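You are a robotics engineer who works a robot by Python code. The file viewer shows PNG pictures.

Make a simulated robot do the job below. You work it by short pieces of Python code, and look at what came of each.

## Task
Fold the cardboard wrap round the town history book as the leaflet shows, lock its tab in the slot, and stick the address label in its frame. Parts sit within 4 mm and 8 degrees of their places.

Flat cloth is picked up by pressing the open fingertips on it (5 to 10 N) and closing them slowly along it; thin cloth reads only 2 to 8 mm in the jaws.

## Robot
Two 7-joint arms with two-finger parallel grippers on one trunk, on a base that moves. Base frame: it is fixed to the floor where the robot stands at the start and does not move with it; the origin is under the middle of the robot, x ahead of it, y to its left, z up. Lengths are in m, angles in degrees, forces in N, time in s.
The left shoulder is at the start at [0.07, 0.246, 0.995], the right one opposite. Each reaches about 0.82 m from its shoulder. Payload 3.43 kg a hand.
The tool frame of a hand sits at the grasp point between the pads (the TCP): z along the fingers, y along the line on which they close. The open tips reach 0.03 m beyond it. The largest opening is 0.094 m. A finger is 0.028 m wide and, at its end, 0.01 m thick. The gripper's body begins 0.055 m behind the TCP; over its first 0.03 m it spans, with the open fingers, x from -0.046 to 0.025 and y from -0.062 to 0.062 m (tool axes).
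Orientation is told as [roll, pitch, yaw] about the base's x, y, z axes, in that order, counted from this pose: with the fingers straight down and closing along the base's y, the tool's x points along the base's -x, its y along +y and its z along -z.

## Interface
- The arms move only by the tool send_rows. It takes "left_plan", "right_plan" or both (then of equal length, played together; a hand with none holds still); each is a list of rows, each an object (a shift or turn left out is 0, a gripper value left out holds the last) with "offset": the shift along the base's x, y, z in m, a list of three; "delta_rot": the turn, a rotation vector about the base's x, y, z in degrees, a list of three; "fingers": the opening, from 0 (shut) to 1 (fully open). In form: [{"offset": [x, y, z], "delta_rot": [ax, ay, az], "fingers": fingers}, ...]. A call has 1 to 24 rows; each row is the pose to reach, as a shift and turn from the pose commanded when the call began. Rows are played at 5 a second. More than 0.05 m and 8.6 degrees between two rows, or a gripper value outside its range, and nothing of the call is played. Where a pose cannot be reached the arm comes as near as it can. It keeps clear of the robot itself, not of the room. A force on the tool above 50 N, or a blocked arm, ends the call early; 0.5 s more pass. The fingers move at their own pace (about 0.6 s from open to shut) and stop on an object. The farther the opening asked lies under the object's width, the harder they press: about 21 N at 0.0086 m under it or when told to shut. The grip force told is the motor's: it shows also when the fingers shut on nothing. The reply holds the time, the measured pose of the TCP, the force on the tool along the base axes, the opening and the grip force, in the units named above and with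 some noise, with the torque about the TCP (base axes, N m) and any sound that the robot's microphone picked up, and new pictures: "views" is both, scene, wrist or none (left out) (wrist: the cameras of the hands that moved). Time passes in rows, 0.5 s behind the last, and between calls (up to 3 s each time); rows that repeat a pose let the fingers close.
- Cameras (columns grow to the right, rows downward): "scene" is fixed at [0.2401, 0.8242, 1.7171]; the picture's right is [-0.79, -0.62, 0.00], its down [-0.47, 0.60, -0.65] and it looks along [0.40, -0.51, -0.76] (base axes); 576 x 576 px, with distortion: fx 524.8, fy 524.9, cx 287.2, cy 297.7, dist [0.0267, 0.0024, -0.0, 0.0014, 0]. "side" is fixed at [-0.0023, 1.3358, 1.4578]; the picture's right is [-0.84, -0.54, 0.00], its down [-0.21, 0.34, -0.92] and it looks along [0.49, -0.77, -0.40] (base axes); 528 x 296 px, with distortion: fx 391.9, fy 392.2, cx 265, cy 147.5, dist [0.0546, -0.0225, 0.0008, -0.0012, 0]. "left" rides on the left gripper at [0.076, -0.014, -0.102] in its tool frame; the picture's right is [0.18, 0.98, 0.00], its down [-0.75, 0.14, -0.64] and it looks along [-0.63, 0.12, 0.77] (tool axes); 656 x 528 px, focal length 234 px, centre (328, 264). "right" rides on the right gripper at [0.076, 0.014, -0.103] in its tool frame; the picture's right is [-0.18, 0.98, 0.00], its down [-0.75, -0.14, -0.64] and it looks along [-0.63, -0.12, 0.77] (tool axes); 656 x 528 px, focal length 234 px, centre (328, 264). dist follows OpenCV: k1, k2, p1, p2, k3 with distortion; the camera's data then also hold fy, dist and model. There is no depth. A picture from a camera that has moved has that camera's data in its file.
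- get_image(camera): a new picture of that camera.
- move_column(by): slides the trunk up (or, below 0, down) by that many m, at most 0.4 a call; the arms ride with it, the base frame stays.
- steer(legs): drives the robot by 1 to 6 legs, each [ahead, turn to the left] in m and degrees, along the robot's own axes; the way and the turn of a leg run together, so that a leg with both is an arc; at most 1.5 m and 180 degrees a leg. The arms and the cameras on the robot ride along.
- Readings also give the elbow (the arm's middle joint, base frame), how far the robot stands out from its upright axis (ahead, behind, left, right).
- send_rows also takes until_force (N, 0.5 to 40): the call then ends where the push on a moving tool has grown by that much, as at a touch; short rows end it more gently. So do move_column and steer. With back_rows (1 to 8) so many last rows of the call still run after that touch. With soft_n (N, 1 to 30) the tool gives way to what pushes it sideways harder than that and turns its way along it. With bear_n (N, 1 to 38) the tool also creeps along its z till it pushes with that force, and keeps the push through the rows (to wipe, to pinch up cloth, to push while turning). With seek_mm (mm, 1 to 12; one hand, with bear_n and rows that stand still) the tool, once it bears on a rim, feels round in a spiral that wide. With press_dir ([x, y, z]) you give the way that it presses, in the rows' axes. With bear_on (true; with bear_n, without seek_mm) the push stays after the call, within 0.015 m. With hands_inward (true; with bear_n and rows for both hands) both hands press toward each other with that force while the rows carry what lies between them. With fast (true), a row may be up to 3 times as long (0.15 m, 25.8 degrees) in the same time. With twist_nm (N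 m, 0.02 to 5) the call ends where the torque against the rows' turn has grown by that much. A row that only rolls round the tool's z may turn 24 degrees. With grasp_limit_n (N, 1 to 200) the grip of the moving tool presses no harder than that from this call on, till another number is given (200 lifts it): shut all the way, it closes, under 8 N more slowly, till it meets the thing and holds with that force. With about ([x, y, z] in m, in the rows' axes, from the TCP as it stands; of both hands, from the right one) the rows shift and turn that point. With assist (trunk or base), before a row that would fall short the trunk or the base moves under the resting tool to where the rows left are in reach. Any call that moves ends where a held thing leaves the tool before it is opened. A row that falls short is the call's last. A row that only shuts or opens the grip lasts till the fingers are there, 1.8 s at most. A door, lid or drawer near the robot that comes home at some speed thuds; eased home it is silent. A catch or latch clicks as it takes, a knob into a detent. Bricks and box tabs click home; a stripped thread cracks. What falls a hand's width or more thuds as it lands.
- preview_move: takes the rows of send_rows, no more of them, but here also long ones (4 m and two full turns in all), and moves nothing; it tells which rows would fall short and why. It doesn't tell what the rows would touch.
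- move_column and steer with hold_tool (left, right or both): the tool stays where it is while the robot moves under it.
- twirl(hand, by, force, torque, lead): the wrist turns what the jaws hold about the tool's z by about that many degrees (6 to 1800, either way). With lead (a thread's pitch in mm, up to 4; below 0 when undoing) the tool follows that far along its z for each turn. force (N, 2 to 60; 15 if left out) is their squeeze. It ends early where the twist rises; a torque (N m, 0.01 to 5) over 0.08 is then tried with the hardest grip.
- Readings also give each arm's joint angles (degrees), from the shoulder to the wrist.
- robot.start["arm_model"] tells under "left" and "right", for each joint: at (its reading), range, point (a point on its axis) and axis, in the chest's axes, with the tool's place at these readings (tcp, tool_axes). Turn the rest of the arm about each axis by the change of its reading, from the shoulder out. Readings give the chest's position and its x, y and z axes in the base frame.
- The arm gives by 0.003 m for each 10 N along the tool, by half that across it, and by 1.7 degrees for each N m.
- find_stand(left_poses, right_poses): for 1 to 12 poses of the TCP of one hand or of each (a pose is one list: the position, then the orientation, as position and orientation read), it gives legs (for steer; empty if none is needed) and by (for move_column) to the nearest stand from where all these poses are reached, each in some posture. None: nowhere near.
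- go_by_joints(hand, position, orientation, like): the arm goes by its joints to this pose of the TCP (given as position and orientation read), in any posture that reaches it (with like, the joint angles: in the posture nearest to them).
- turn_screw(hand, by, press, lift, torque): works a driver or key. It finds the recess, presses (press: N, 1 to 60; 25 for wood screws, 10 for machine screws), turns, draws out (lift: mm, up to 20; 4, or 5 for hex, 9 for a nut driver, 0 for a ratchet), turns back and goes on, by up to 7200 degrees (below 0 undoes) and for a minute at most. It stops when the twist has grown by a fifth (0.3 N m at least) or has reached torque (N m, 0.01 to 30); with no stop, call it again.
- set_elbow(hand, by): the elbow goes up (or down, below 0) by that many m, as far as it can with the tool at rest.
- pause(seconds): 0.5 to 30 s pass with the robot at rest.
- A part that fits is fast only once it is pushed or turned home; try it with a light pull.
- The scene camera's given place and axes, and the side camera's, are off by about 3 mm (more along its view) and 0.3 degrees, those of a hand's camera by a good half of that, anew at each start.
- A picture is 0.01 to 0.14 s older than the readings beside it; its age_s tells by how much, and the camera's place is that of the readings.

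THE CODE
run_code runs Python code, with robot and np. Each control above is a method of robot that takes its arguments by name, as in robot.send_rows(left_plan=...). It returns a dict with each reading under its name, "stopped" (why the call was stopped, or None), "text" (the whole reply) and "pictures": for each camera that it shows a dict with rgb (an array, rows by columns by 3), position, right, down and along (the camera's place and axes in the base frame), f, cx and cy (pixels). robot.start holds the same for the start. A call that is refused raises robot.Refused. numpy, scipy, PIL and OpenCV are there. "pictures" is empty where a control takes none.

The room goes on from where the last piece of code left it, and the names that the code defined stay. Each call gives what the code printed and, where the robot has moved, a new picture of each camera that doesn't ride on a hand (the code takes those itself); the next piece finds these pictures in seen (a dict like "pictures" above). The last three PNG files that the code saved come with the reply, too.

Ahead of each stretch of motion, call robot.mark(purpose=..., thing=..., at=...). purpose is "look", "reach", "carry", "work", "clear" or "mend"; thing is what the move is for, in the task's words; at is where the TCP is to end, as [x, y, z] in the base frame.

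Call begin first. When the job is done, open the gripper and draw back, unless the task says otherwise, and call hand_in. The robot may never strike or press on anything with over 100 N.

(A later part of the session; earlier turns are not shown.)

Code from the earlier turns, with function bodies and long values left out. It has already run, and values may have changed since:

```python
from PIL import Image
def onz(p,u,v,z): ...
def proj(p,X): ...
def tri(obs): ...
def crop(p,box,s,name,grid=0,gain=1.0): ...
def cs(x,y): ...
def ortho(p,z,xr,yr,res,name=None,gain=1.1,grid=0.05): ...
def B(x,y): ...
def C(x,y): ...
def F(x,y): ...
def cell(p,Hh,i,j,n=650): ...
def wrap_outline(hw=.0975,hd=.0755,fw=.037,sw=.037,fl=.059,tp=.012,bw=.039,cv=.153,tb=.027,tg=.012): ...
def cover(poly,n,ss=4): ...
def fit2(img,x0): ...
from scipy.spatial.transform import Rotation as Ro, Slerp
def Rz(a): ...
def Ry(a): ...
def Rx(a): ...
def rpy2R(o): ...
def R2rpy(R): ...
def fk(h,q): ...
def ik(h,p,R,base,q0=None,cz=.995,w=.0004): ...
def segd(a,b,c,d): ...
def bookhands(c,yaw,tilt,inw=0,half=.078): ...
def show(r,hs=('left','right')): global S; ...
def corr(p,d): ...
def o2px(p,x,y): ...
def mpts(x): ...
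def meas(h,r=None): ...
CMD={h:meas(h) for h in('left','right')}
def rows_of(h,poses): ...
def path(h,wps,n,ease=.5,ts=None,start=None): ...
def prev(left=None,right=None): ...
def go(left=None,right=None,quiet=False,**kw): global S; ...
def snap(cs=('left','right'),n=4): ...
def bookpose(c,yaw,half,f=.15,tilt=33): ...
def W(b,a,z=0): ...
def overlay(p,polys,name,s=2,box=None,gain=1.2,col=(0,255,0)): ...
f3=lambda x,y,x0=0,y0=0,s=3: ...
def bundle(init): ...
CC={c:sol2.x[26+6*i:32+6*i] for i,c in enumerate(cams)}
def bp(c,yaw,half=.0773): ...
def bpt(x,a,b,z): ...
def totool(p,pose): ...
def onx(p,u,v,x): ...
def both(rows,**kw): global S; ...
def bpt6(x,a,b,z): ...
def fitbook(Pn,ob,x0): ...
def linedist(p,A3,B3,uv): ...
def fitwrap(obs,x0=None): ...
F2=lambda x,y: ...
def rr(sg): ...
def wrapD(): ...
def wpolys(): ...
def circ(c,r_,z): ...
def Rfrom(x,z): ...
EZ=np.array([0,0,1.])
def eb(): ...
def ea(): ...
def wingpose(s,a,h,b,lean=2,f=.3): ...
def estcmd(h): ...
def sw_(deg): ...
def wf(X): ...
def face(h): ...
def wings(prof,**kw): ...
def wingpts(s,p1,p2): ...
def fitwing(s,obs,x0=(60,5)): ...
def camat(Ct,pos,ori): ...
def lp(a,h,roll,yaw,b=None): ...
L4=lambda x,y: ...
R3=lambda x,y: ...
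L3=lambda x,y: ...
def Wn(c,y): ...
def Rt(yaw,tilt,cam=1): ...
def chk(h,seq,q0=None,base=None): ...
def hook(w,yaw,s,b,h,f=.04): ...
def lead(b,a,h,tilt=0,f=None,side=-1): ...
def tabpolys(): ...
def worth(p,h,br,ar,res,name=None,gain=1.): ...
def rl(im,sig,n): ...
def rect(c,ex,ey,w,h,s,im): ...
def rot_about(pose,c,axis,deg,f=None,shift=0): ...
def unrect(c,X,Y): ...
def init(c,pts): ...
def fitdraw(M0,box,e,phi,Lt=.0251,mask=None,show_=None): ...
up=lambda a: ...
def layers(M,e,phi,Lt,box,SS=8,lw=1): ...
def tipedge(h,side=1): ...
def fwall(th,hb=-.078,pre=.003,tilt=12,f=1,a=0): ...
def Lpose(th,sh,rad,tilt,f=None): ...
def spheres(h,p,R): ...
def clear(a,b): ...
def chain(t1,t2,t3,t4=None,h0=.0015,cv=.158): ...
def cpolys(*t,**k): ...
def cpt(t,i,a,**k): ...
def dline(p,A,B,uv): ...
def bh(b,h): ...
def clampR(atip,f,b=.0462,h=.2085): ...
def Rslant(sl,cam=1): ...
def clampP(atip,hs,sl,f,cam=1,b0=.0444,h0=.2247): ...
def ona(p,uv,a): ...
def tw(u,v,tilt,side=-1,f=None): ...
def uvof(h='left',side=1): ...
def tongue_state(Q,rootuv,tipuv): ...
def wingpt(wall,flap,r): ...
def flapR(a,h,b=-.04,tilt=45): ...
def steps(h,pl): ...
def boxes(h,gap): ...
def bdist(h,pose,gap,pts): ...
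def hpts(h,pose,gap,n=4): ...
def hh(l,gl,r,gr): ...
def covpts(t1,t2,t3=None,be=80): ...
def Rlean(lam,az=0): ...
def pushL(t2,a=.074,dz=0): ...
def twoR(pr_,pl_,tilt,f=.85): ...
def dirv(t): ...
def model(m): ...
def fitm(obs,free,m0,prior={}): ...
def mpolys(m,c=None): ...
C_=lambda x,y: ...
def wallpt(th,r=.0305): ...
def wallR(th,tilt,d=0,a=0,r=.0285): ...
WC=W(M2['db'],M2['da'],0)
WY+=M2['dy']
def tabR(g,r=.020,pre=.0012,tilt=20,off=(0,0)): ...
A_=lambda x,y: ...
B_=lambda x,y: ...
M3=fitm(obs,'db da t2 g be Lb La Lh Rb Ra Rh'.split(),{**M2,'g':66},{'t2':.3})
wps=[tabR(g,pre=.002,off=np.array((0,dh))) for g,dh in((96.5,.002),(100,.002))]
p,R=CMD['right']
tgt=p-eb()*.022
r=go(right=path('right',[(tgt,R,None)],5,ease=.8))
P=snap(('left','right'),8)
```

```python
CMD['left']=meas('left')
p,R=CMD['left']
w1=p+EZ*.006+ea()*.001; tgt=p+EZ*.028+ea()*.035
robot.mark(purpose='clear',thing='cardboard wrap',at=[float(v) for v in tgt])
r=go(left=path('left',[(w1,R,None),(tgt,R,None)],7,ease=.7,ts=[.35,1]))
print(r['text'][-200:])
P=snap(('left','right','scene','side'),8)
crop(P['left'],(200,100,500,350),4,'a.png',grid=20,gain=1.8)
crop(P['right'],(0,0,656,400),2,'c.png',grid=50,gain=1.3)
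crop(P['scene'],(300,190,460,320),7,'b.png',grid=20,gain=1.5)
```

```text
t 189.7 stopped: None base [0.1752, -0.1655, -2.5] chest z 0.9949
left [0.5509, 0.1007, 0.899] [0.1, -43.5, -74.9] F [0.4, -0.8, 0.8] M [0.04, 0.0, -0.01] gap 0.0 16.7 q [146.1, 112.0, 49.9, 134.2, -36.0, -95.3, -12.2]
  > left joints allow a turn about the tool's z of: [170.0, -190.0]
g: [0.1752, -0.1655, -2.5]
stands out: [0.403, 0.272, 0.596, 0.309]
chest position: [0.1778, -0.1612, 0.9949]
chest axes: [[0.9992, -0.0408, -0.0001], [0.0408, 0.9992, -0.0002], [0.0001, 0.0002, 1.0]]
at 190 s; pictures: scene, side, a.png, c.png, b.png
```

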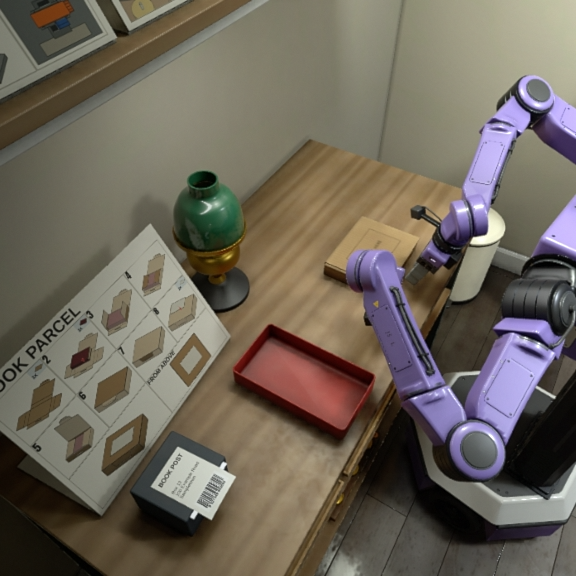

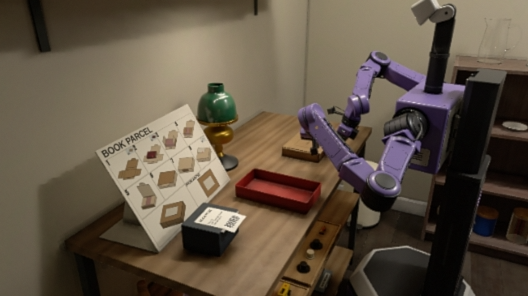

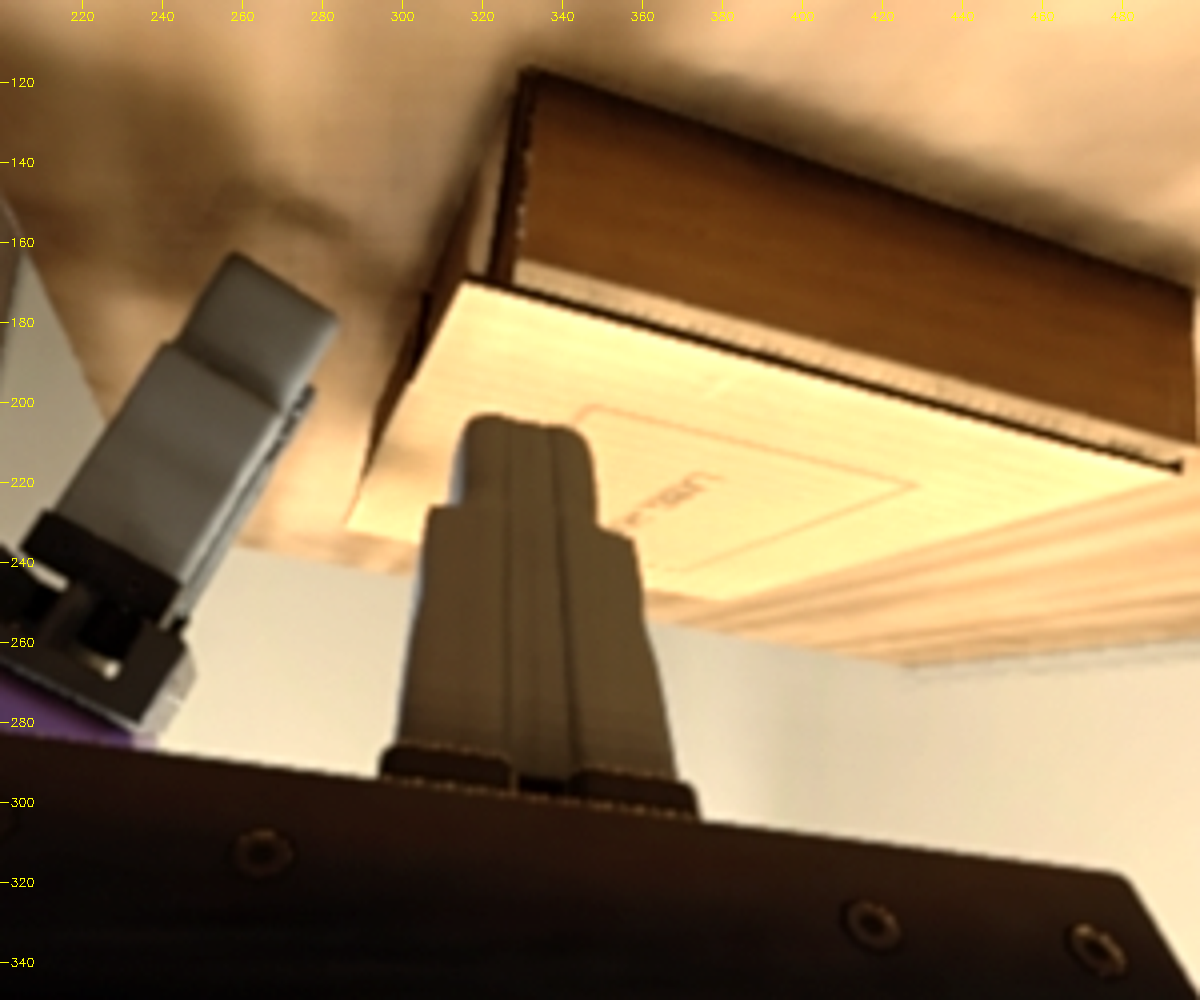

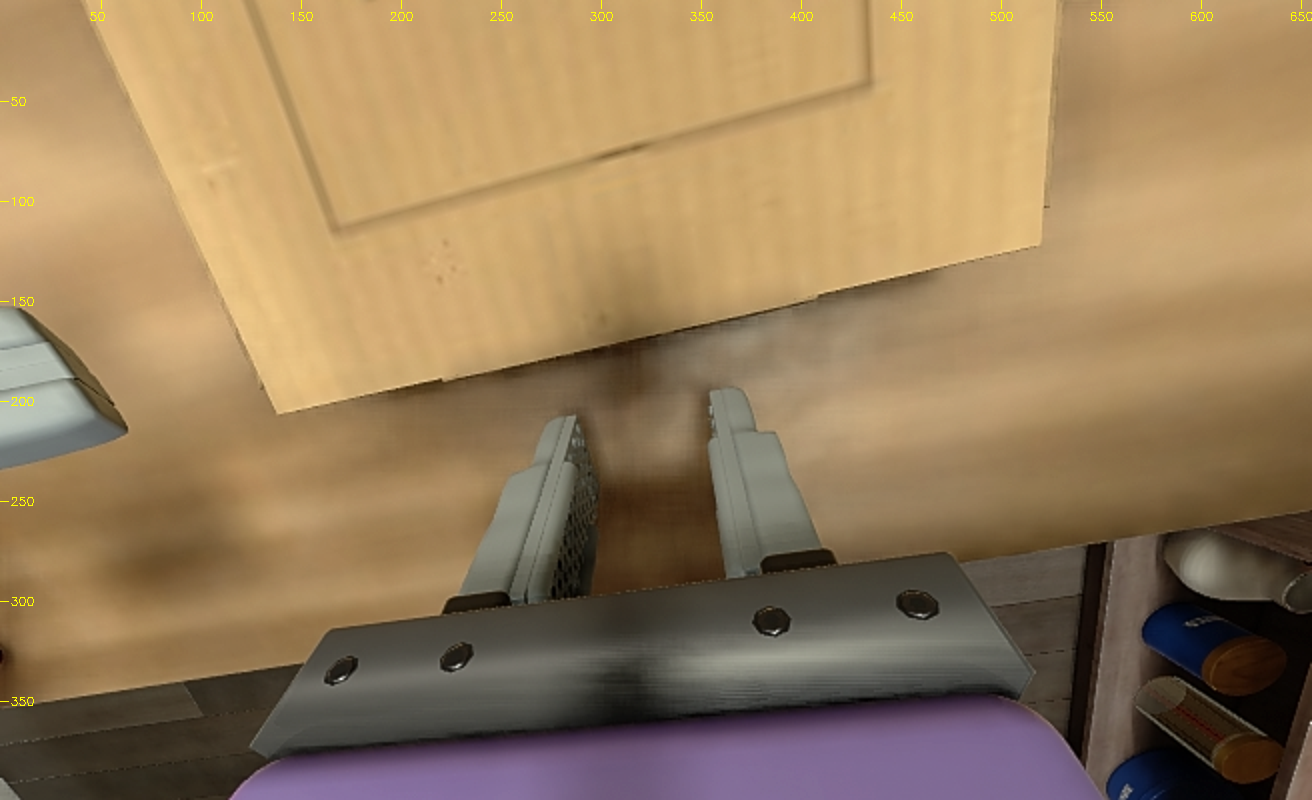

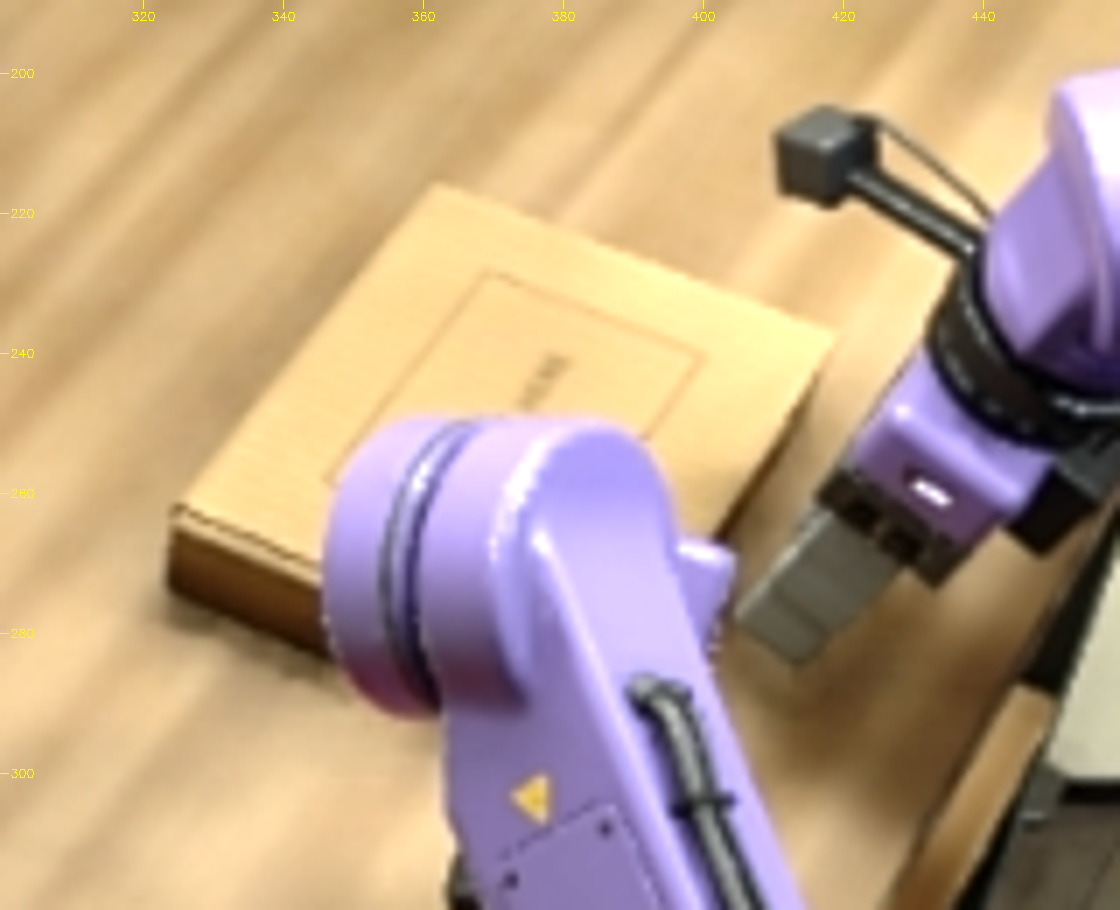

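```python
PA=P
crop(P['left'],(295,105,355,200),11,'a.png',grid=10,gain=2.5)
crop(P['left'],(460,155,520,230),12,'b.png',grid=10,gain=2.0)
a1=crop(P['right'],(110,160,160,215),12,'c.png',grid=10,gain=1.3); a2=crop(P['right'],(495,80,545,135),12,'c.png',grid=10,gain=1.3)
Image.fromarray(np.hstack([a1,a2])).save('c.png')
print(CC)
```

```text
{'scene': array([ 0.00087087,  0.0031814 , -0.00208136,  0.00223185,  0.00103801,
        0.00103002]), 'left': array([-9.97848002e-04, -8.90710574e-06,  4.96074864e-06, -4.61996648e-04,
        2.25182796e-03, -3.49682748e-04]), 'right': array([ 0.00456591, -0.00011343,  0.00192743, -0.00294261, -0.00211409,
        0.00104062])}
at 190 s; pictures: a.png, b.png, c.png
```

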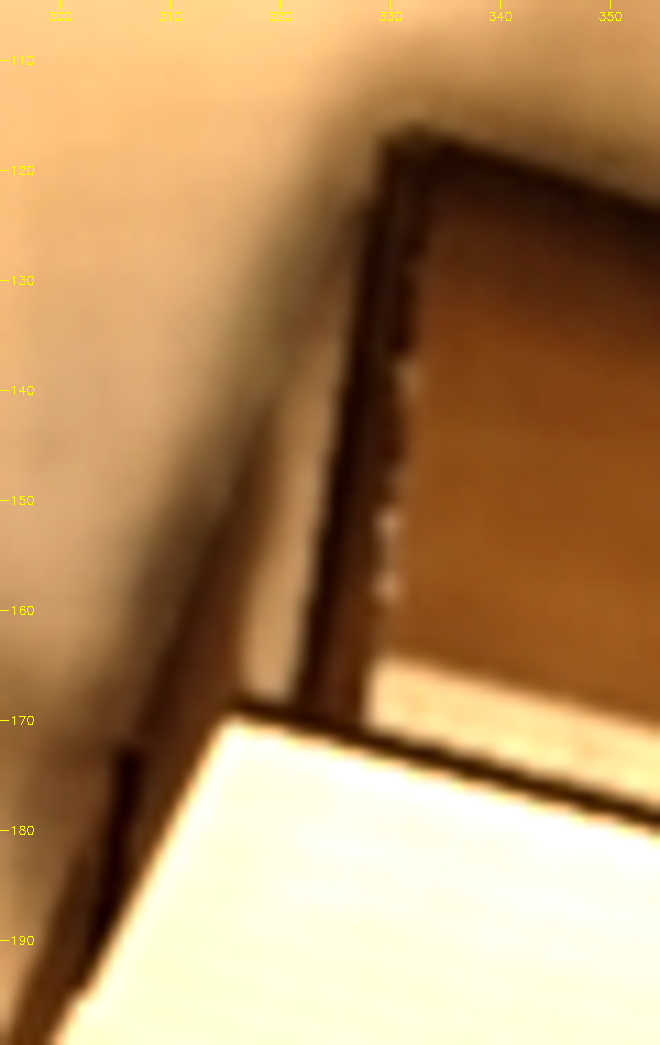

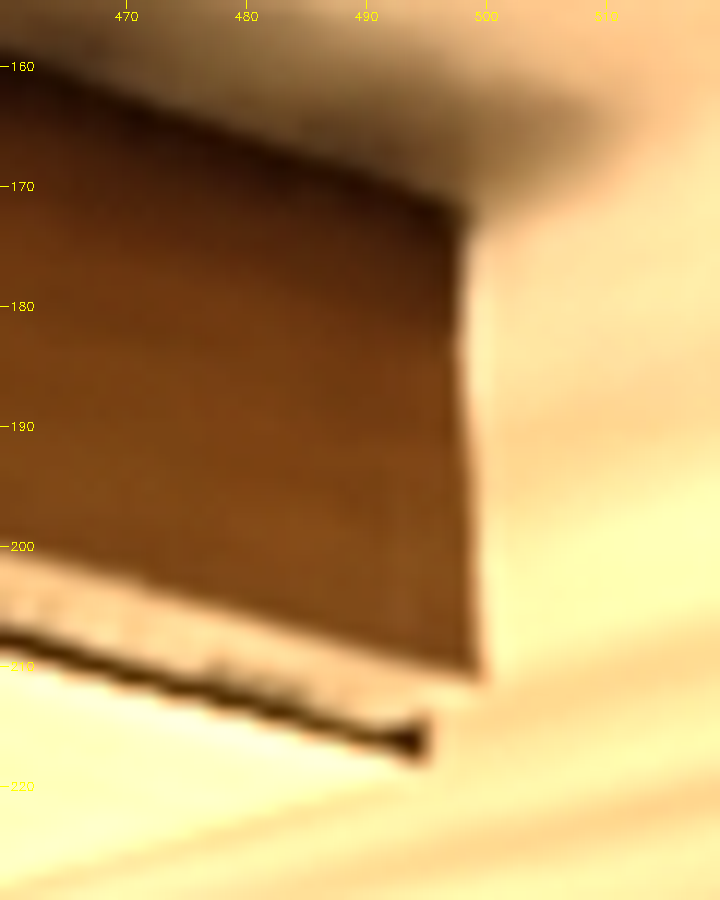

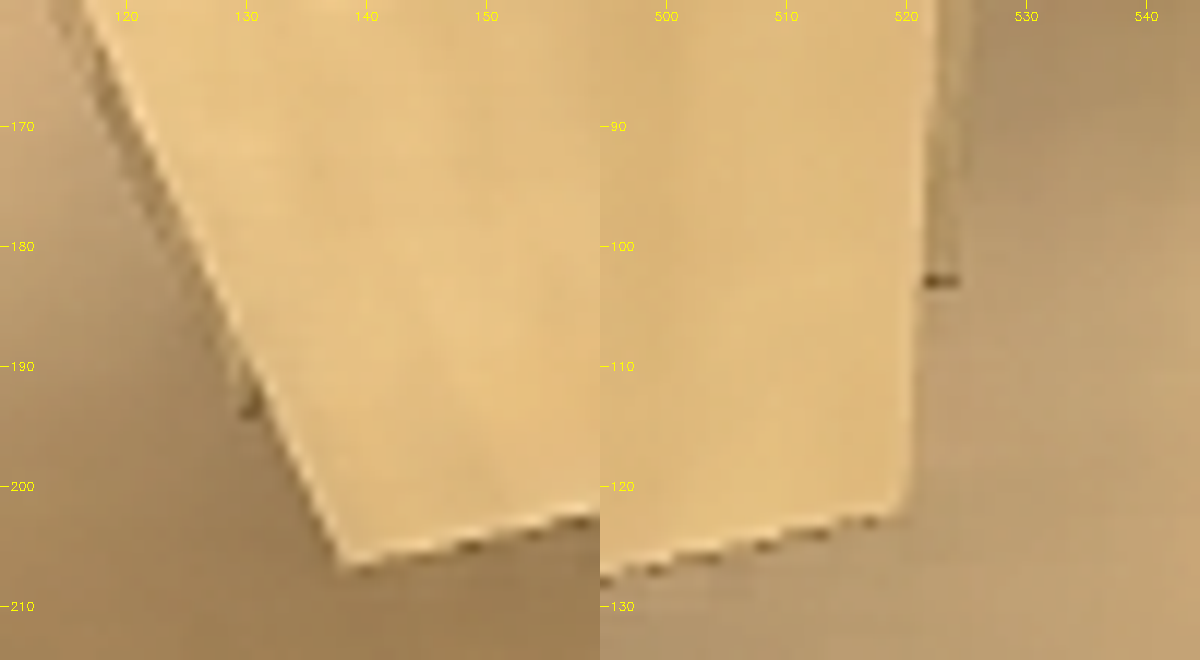

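```python
L,Rr,Sc=PA['left'],PA['right'],PA['scene']
obs=[('L',L,'cfLo',(315.2,170.3)),('L',L,'cbLo',(494,217.8)),('L',L,'cfRo',(286,231)),('L',L,'w0Lf',(333.5,116.8)),('L',L,'w1Lf',(328.7,164.2)),('L',L,'w0Lb',(498.3,171.8)),('L',L,'w1Lb',(499.6,211)),
('L',L,'teLo',(305.2,172.3)),('L',L,'trLo',(302,195)),
('R',Rr,'cfLo',(137.8,206.6)),('R',Rr,'cfRo',(520,122.5)),('R',Rr,'w1Lf',(129,194.2)),('R',Rr,'w1Rf',(524.5,103)),('R',Rr,'trLo',(220.5,190)),('R',Rr,'trRo',(408,148.5)),
('S',Sc,'cbRo',(361.7,215.5)),('S',Sc,'cfRo',(419.3,237.5)),('S',Sc,'cbLo',(324.8,261.7))]
M4=fitm(obs,['db','da','dy','t2','sL','sR','g','Lb','La','Lh','Rb','Ra','Rh','cv','hw','sw','bw'],{**M3,'g':95,'be':90})
overlay(L,mpolys(M4,'L'),'a.png',4,(250,100,520,270),1.8)
overlay(Rr,mpolys(M4,'R'),'b.png',2,(0,0,656,300),1.3)
overlay(Sc,mpolys(M4),'c.png',7,(300,190,460,320),1.3)
```

```text
{'db': ((0.0017), 0.001), 'da': ((0.0033), 0.0013), 'dy': ((1.8), 0.1), 't2': ((179.7), 0.3), 'sL': ((84.1), 0.8), 'sR': ((85.5), 0.8), 'g': ((92.9), 1.7), 'Lb': ((0.0012), 0.001), 'La': ((0.002), 0.0014), 'Lh': ((0.0009), 0.0006), 'Rb': ((-0.0014), 0.001), 'Ra': ((0.002), 0.0013), 'Rh': ((0.0005), 0.0007), 'cv': ((0.1578), 0.0003), 'hw': ((0.0958), 0.0005), 'sw': ((0.036), 0.0005), 'bw': ((0.0384), 0.0007)}
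[('Lw1Lb', 0.6, 1.4), ('LteLo', 0.2, -1.5), ('RcfRo', -0.2, -1.9)]
at 190 s; pictures: a.png, b.png, c.png
```

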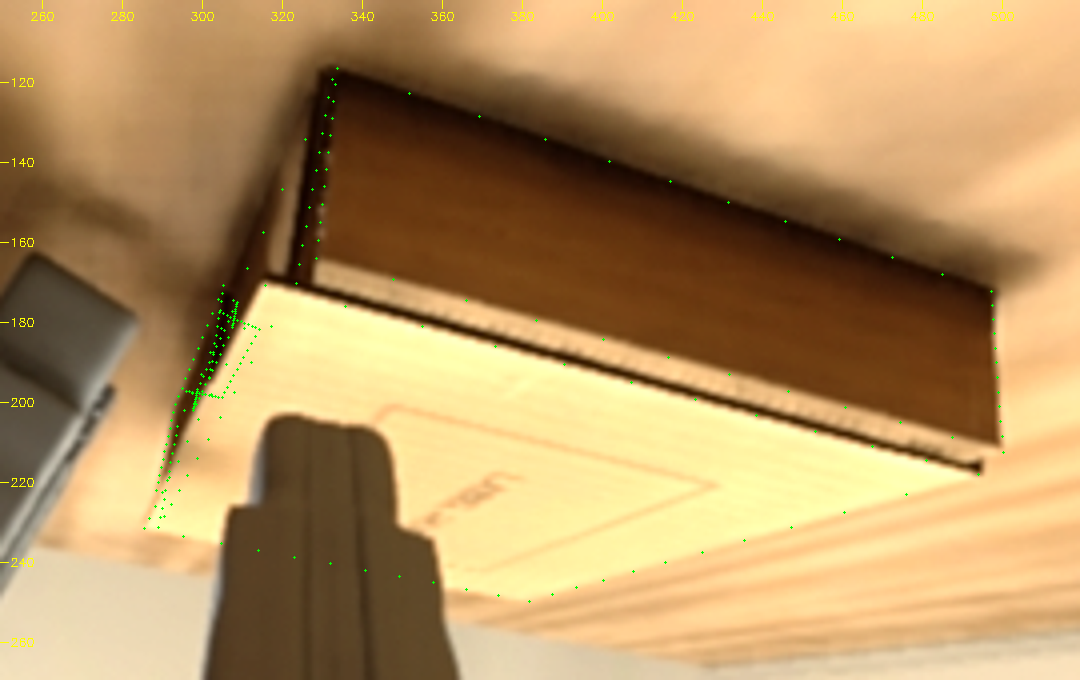

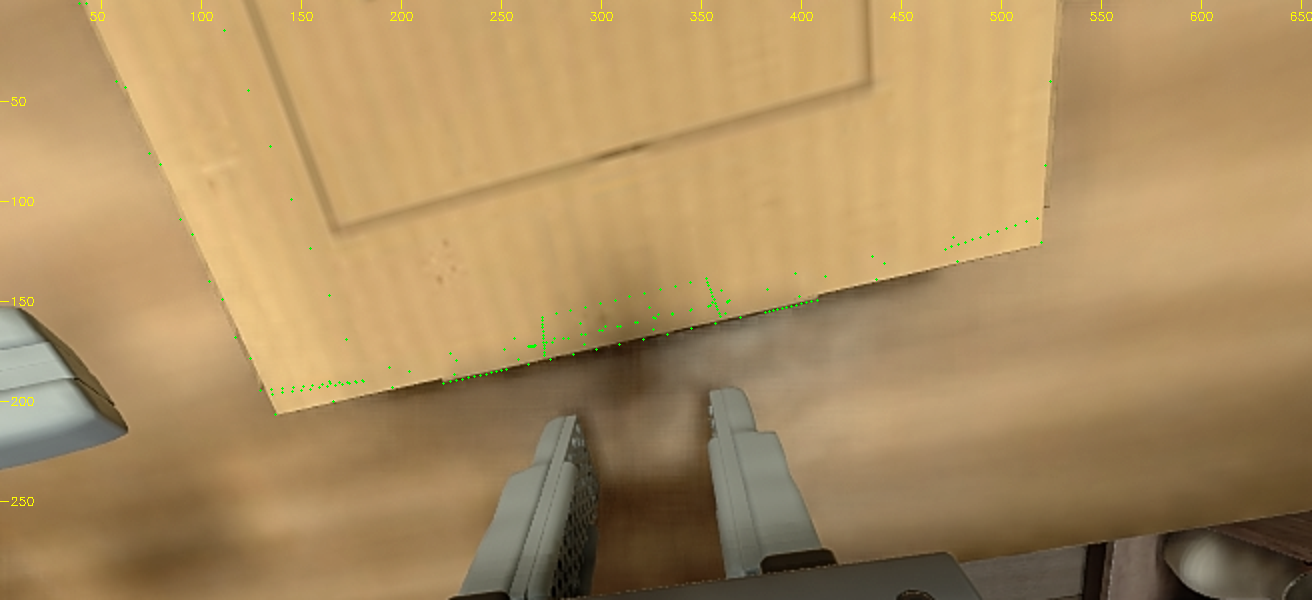

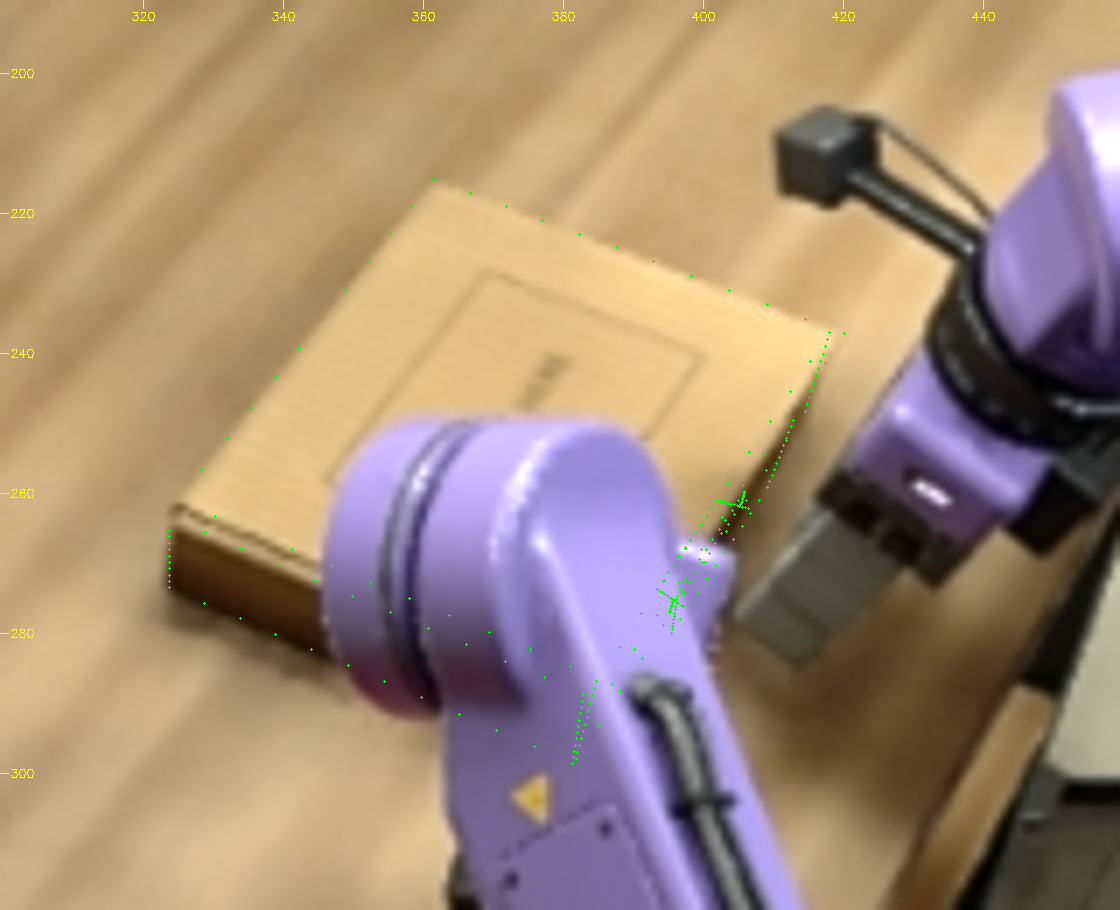

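```python
WC=WC+Rz(WY)@[M4['db'],M4['da'],0]; WY=WY+M4['dy']; M4.update(db=0,da=0,dy=0)
print(WC,WY)
PS=snap(('scene','side'),16)
crop(PS['scene'],(120,420,250,545),8,'a.png',grid=20,gain=1.1)
crop(PS['side'],(170,190,260,265),12,'b.png',grid=10,gain=1.3)
crop(PS['scene'],(20,220,240,520),4,'c.png',grid=20,gain=1.2)
```

```text
[ 0.63795146 -0.01141031  0.8       ] 6.520647948432571
at 190 s; pictures: a.png, b.png, c.png
```

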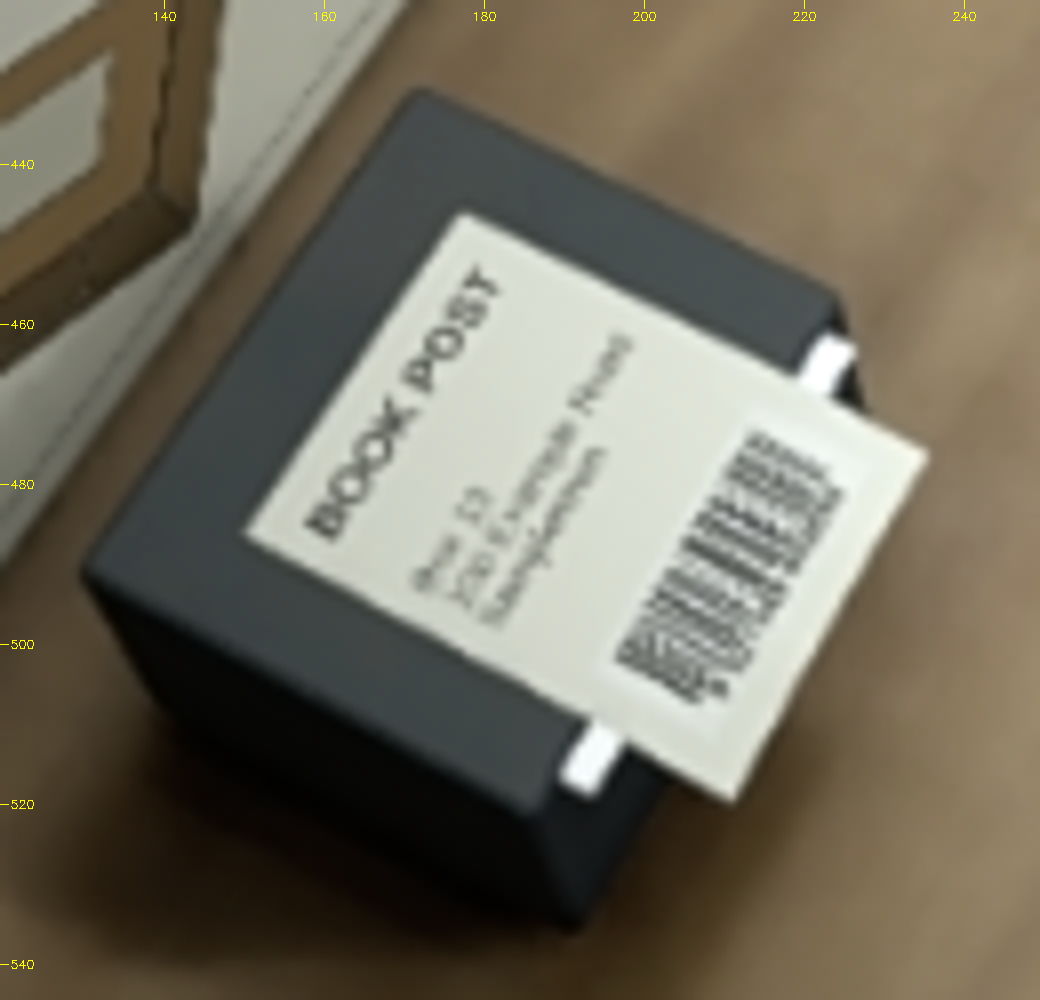

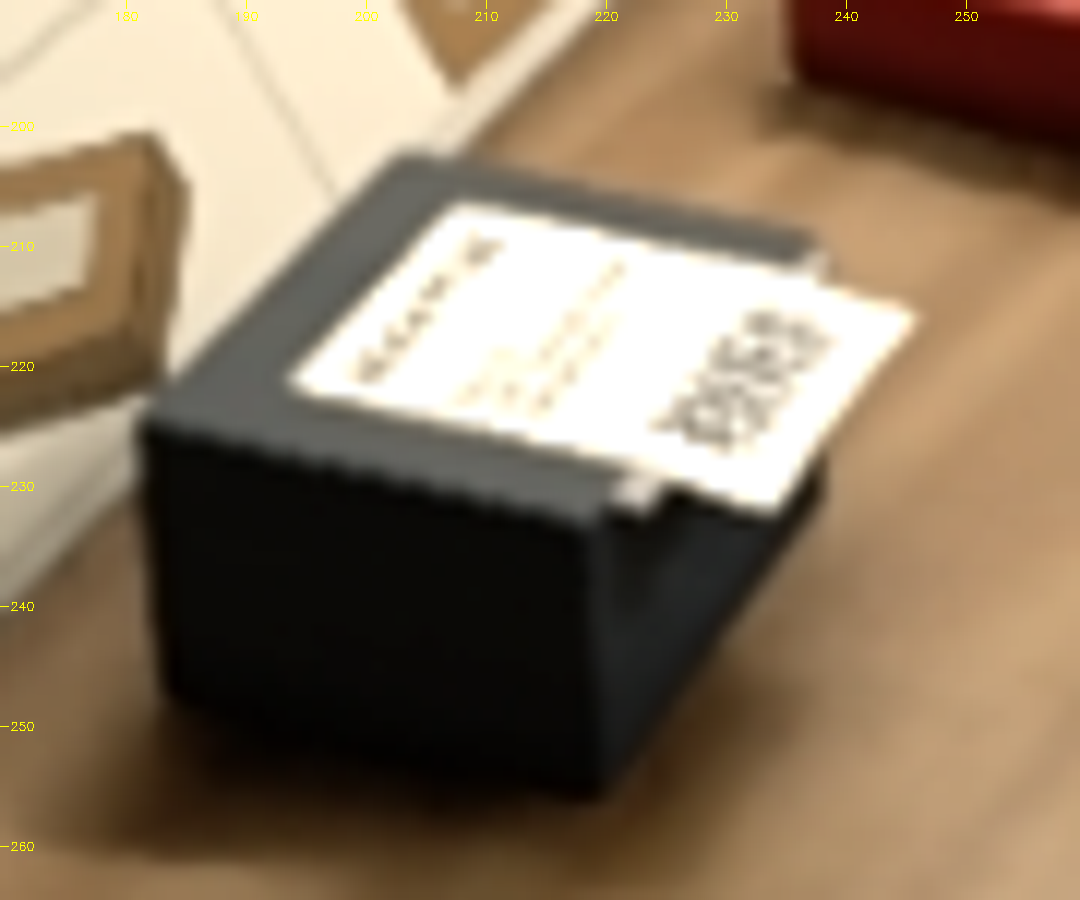

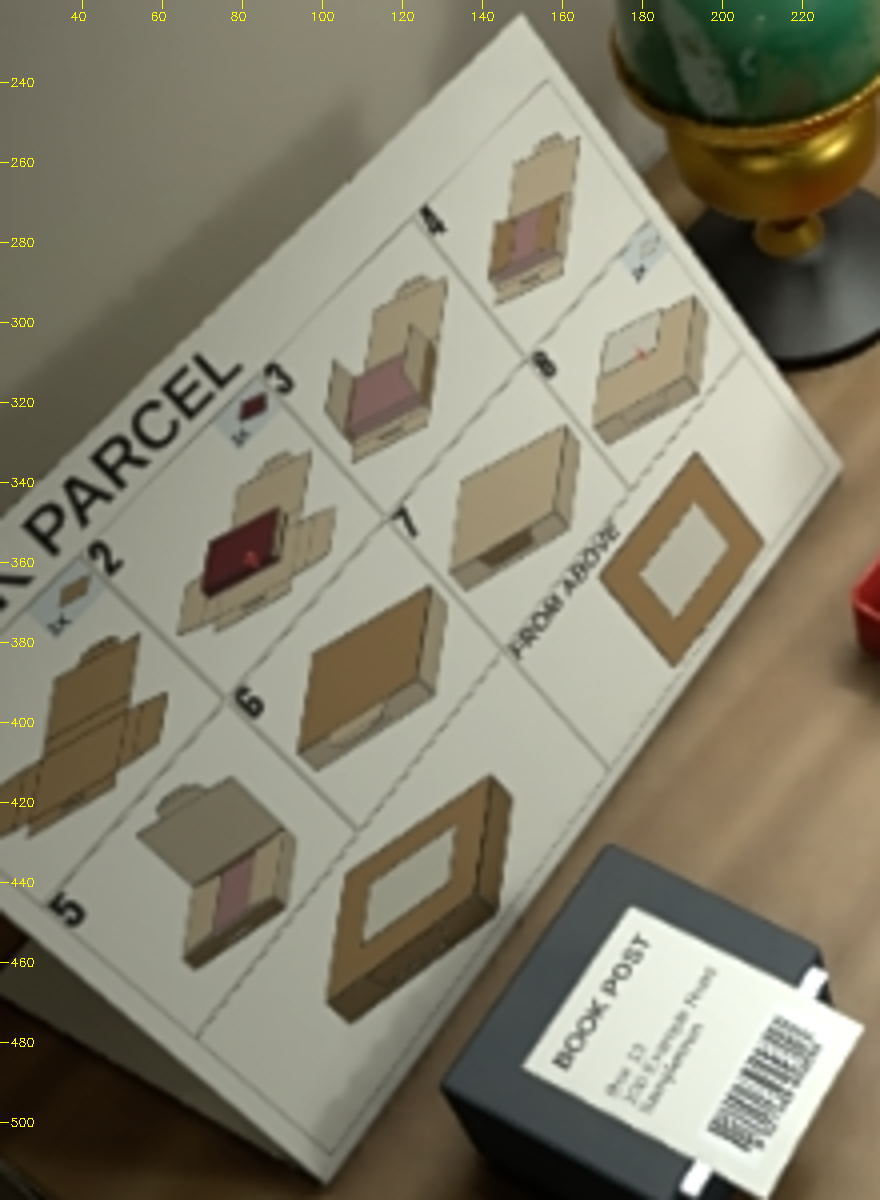

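```python
RLs=Rlean(35,0)
RRs=Ro.from_rotvec(eb()*np.radians(20)).as_matrix()@Rt(WY,10,1)
def sqL(a,b=-.05,h=.031): return (W(b,a,h)-RLs@[-.014,0,.03],RLs,None)
def sqR(a,b=-.05,h=.031,f=0): return (W(b,-a-.004,h)-RRs@[0,-.006,.026],RRs,f)
CMD['left']=CMD['left']
pl=path('left',[sqL(.122,-.056,.055),sqL(.108)],11,ease=.6)
pr=path('right',[(sqR(.075,-.112,.036)[0],Slerp([0,1],Ro.from_matrix([CMD['right'][1],RRs]))(.55).as_matrix(),0),sqR(.116,-.085,.034),sqR(.108)],11,ease=.6)
print(steps('left',pl),steps('right',pr))
# parcel surface points
pp=np.array([W(b,a,h) for b in np.linspace(-.086,.078,18) for a in np.linspace(-.101,.101,22) for h in(.0,.02,.041)])
print([round(bdist('left',x,0,pp),4) for x in pl]); print([round(bdist('right',x,g,pp),4) for x,g in zip(pr,[.039,.03,.02,.01]+[0]*7)])
print('low',[hpts('left',x,0)[:,2].min().round(3) for x in pl],[hpts('right',x,0)[:,2].min().round(3) for x in pr])
print('Lcam',pl[-1][0]+RLs@[.076,-.014,-.102])
chk('left',[('sq',)+pl[-1][:2]]); chk('right',[('sq',)+pr[-1][:2]])
prev(pl,pr)
```

```text
(np.float64(0.009), np.float64(2.0)) (np.float64(0.021), np.float64(3.8))
[0.0315, 0.0335, 0.0359, 0.0366, 0.0347, 0.0308, 0.0266, 0.0219, 0.0156, 0.0119, 0.0115]
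[0.0177, 0.0195, 0.0198, 0.0171, 0.0132, 0.0085, 0.0052, 0.0155, 0.0157, 0.0123, 0.0089]
low [np.float64(0.869), np.float64(0.867), np.float64(0.864), np.float64(0.86), np.float64(0.854), np.float64(0.848), np.float64(0.841), np.float64(0.834), np.float64(0.827), np.float64(0.82), np.float64(0.815)] [np.float64(0.814), np.float64(0.817), np.float64(0.82), np.float64(0.822), np.float64(0.824), np.float64(0.824), np.float64(0.823), np.float64(0.823), np.float64(0.822), np.float64(0.821), np.float64(0.82)]
Lcam [0.54513074 0.23709218 0.88750619]
left sq err 0.0000 q [145. 103.  42. 126. -39. -95. -25.] elbow [0.26 0.36 0.94] wrist [0.56 0.23 1.  ]
right sq err 0.0000 q [ 99.  28.  87. 113. -65. -78. -80.] elbow [ 0.49 -0.54  1.04] wrist [ 0.57 -0.21  1.03]
preview: every row is in reach
at 190 s; pictures: scene, side
```

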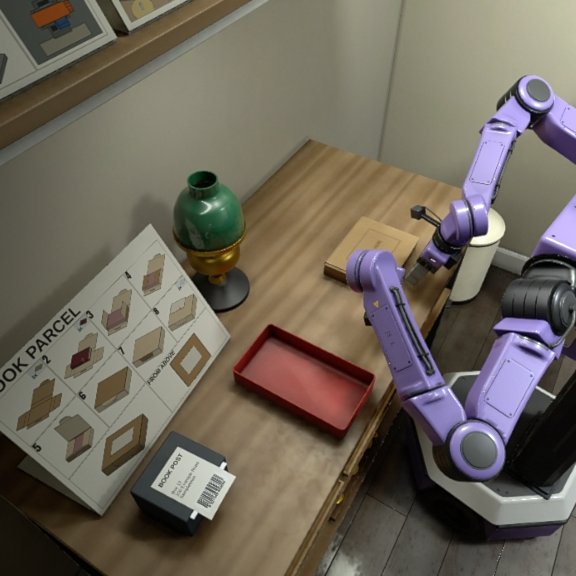

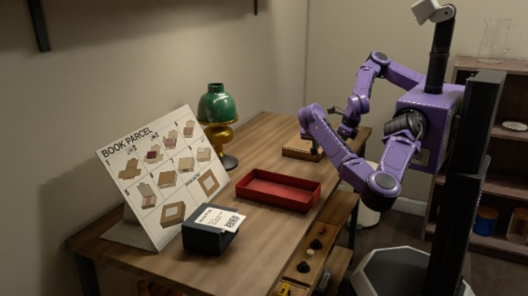

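```python
pr=path('right',[(sqR(.075,-.118,.036)[0],Slerp([0,1],Ro.from_matrix([CMD['right'][1],RRs]))(.55).as_matrix(),0),sqR(.124,-.090,.034),sqR(.108)],11,ease=.6)
print([round(bdist('right',x,g,pp),4) for x,g in zip(pr,[.039,.03,.02,.01]+[0]*7)])
robot.mark(purpose='reach',thing='side walls of the cardboard wrap',at=[float(v) for v in pl[-1][0]])
r=go(pl,pr)
def cR(): p,R=meas('right'); return wf(p+R@[0,-.006,.026]+ea()*.004)
print(tipedge('left',-1),cR())
P=snap(('left','right'),6)
crop(P['left'],(180,60,560,330),3,'a.png',grid=20,gain=1.8)
crop(P['right'],(0,0,656,400),2,'c.png',grid=50,gain=1.3)
```

```text
[0.0179, 0.0201, 0.0212, 0.02, 0.0175, 0.0135, 0.0146, 0.0238, 0.0211, 0.0147, 0.0089]
t 192.5 stopped: None base [0.1752, -0.1655, -2.5] chest z 0.9952
left [0.5715, 0.1196, 0.8444] [-0.3, -34.7, -83.3] F [0.1, 0.1, -1.1] M [0.02, 0.03, 0.02] gap 0.0 16.6 q [145.5, 103.2, 40.1, 126.7, -39.6, -94.9, -24.4]
right [0.5996, -0.1439, 0.852] [-20.3, 9.6, -176.5] F [-0.2, 0.1, 0.2] M [-0.01, 0.0, 0.0] gap 0.0 16.7 q [99.2, 29.7, 86.7, 113.9, -65.2, -78.1, -80.5]
  > left joints allow a turn about the tool's z of: [160.0, -200.0]
  > right joints allow a turn about the tool's z of: [350.0, -100.0]
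[-0.0512  0.1091  0.0277] [-0.0487 -0.1088  0.03  ]
at 193 s; pictures: scene, side, a.png, c.png
```

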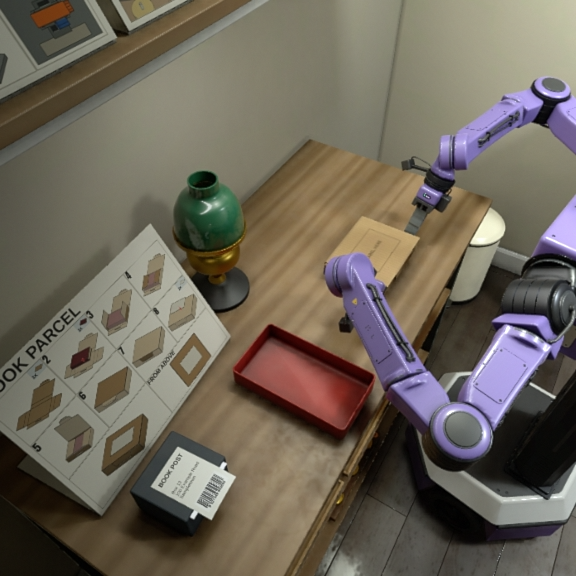

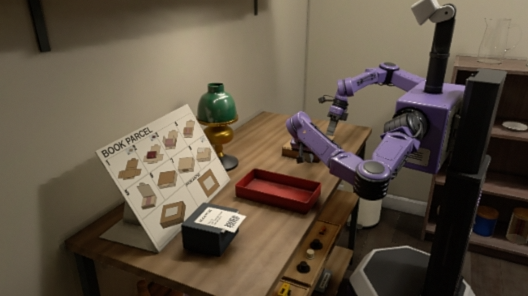

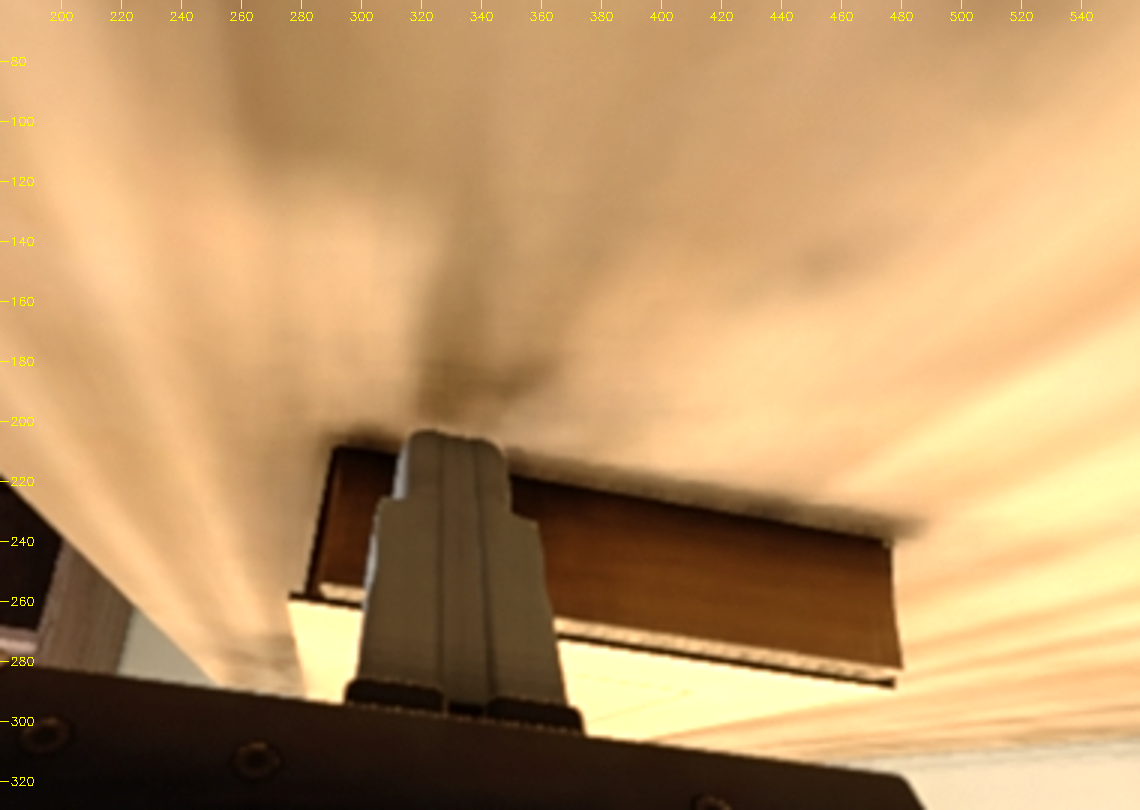

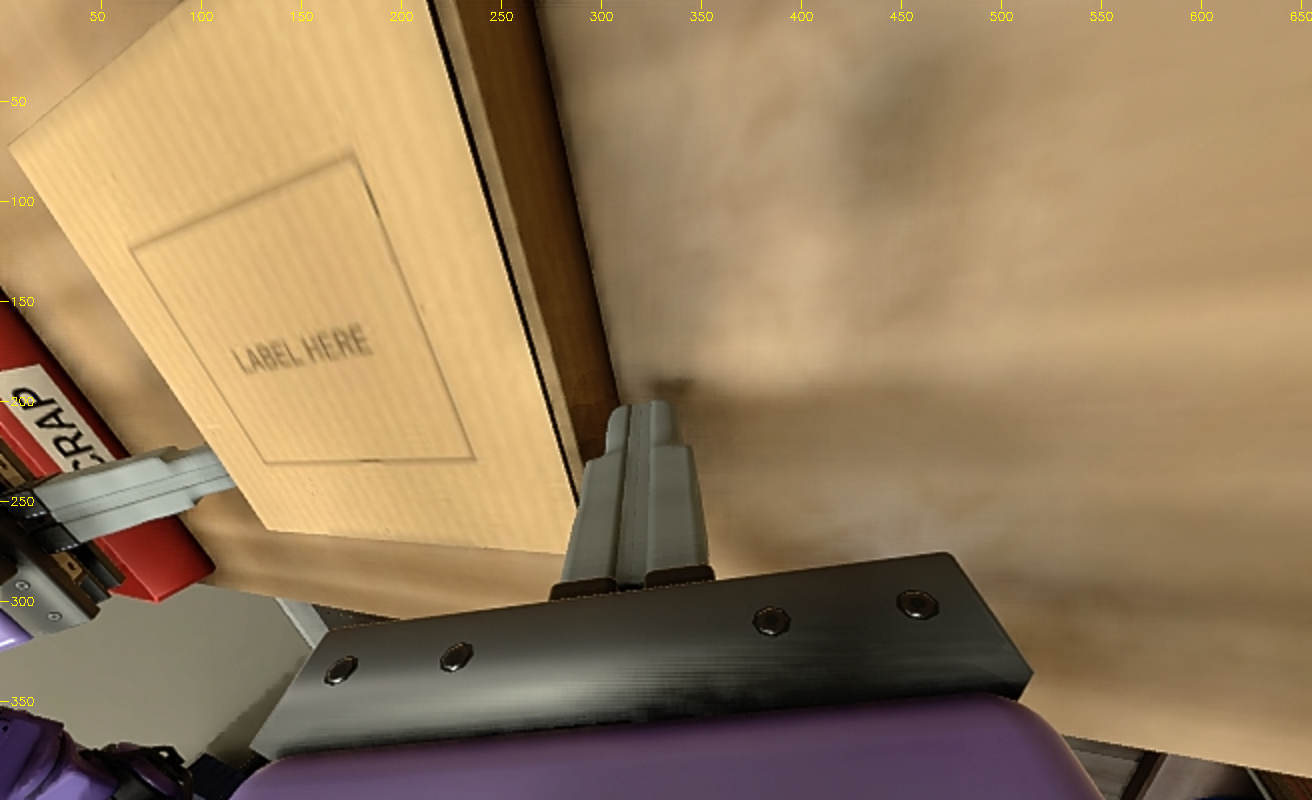

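```python
P0=P
As=[.104,.100,.097,.0945,.093]
pl=[sqL(a-.0005,h=.033) for a in As]; pr=[sqR(a) for a in As]
robot.mark(purpose='work',thing='side walls of the cardboard wrap',at=[float(v) for v in pl[-1][0]])
r=go(pl,pr,until_force=7)
print(tipedge('left',-1),cR())
P=snap(('left','right'),6)
crop(P['left'],(230,140,540,330),4,'a.png',grid=20,gain=1.8)
crop(P['right'],(0,0,656,400),2,'c.png',grid=50,gain=1.3)
```

```text
t 194.1 stopped: stopped in row 5 (left hand): the force on the tool changed by as much as was asked; the commanded pose now lies on the row's line, as far along as the tool got base [0.1752, -0.1655, -2.5] chest z 0.9952
left [0.5732, 0.1089, 0.847] [-0.2, -34.7, -83.3] F [-0.8, 0.1, -0.7] M [0.02, 0.0, 0.0] gap 0.0 16.7 q [145.8, 101.2, 39.5, 127.3, -39.9, -92.5, -24.0]
right [0.6004, -0.1349, 0.8524] [-19.8, 9.5, -176.4] F [0.7, -2.7, 0.4] M [-0.04, 0.0, 0.04] gap 0.0 16.7 q [99.9, 27.5, 86.2, 112.6, -65.1, -77.9, -79.8]
  > left joints allow a turn about the tool's z of: [160.0, -200.0]
  > right joints allow a turn about the tool's z of: [340.0, -100.0]
  > stopped in row 5 (left hand): the force on the tool changed by as much as was asked; the commanded pose now lies on the row's line, as far along as the tool got
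[-0.0507  0.0983  0.0303] [-0.0469 -0.1002  0.0303]
at 194 s; pictures: scene, side, a.png, c.png
```

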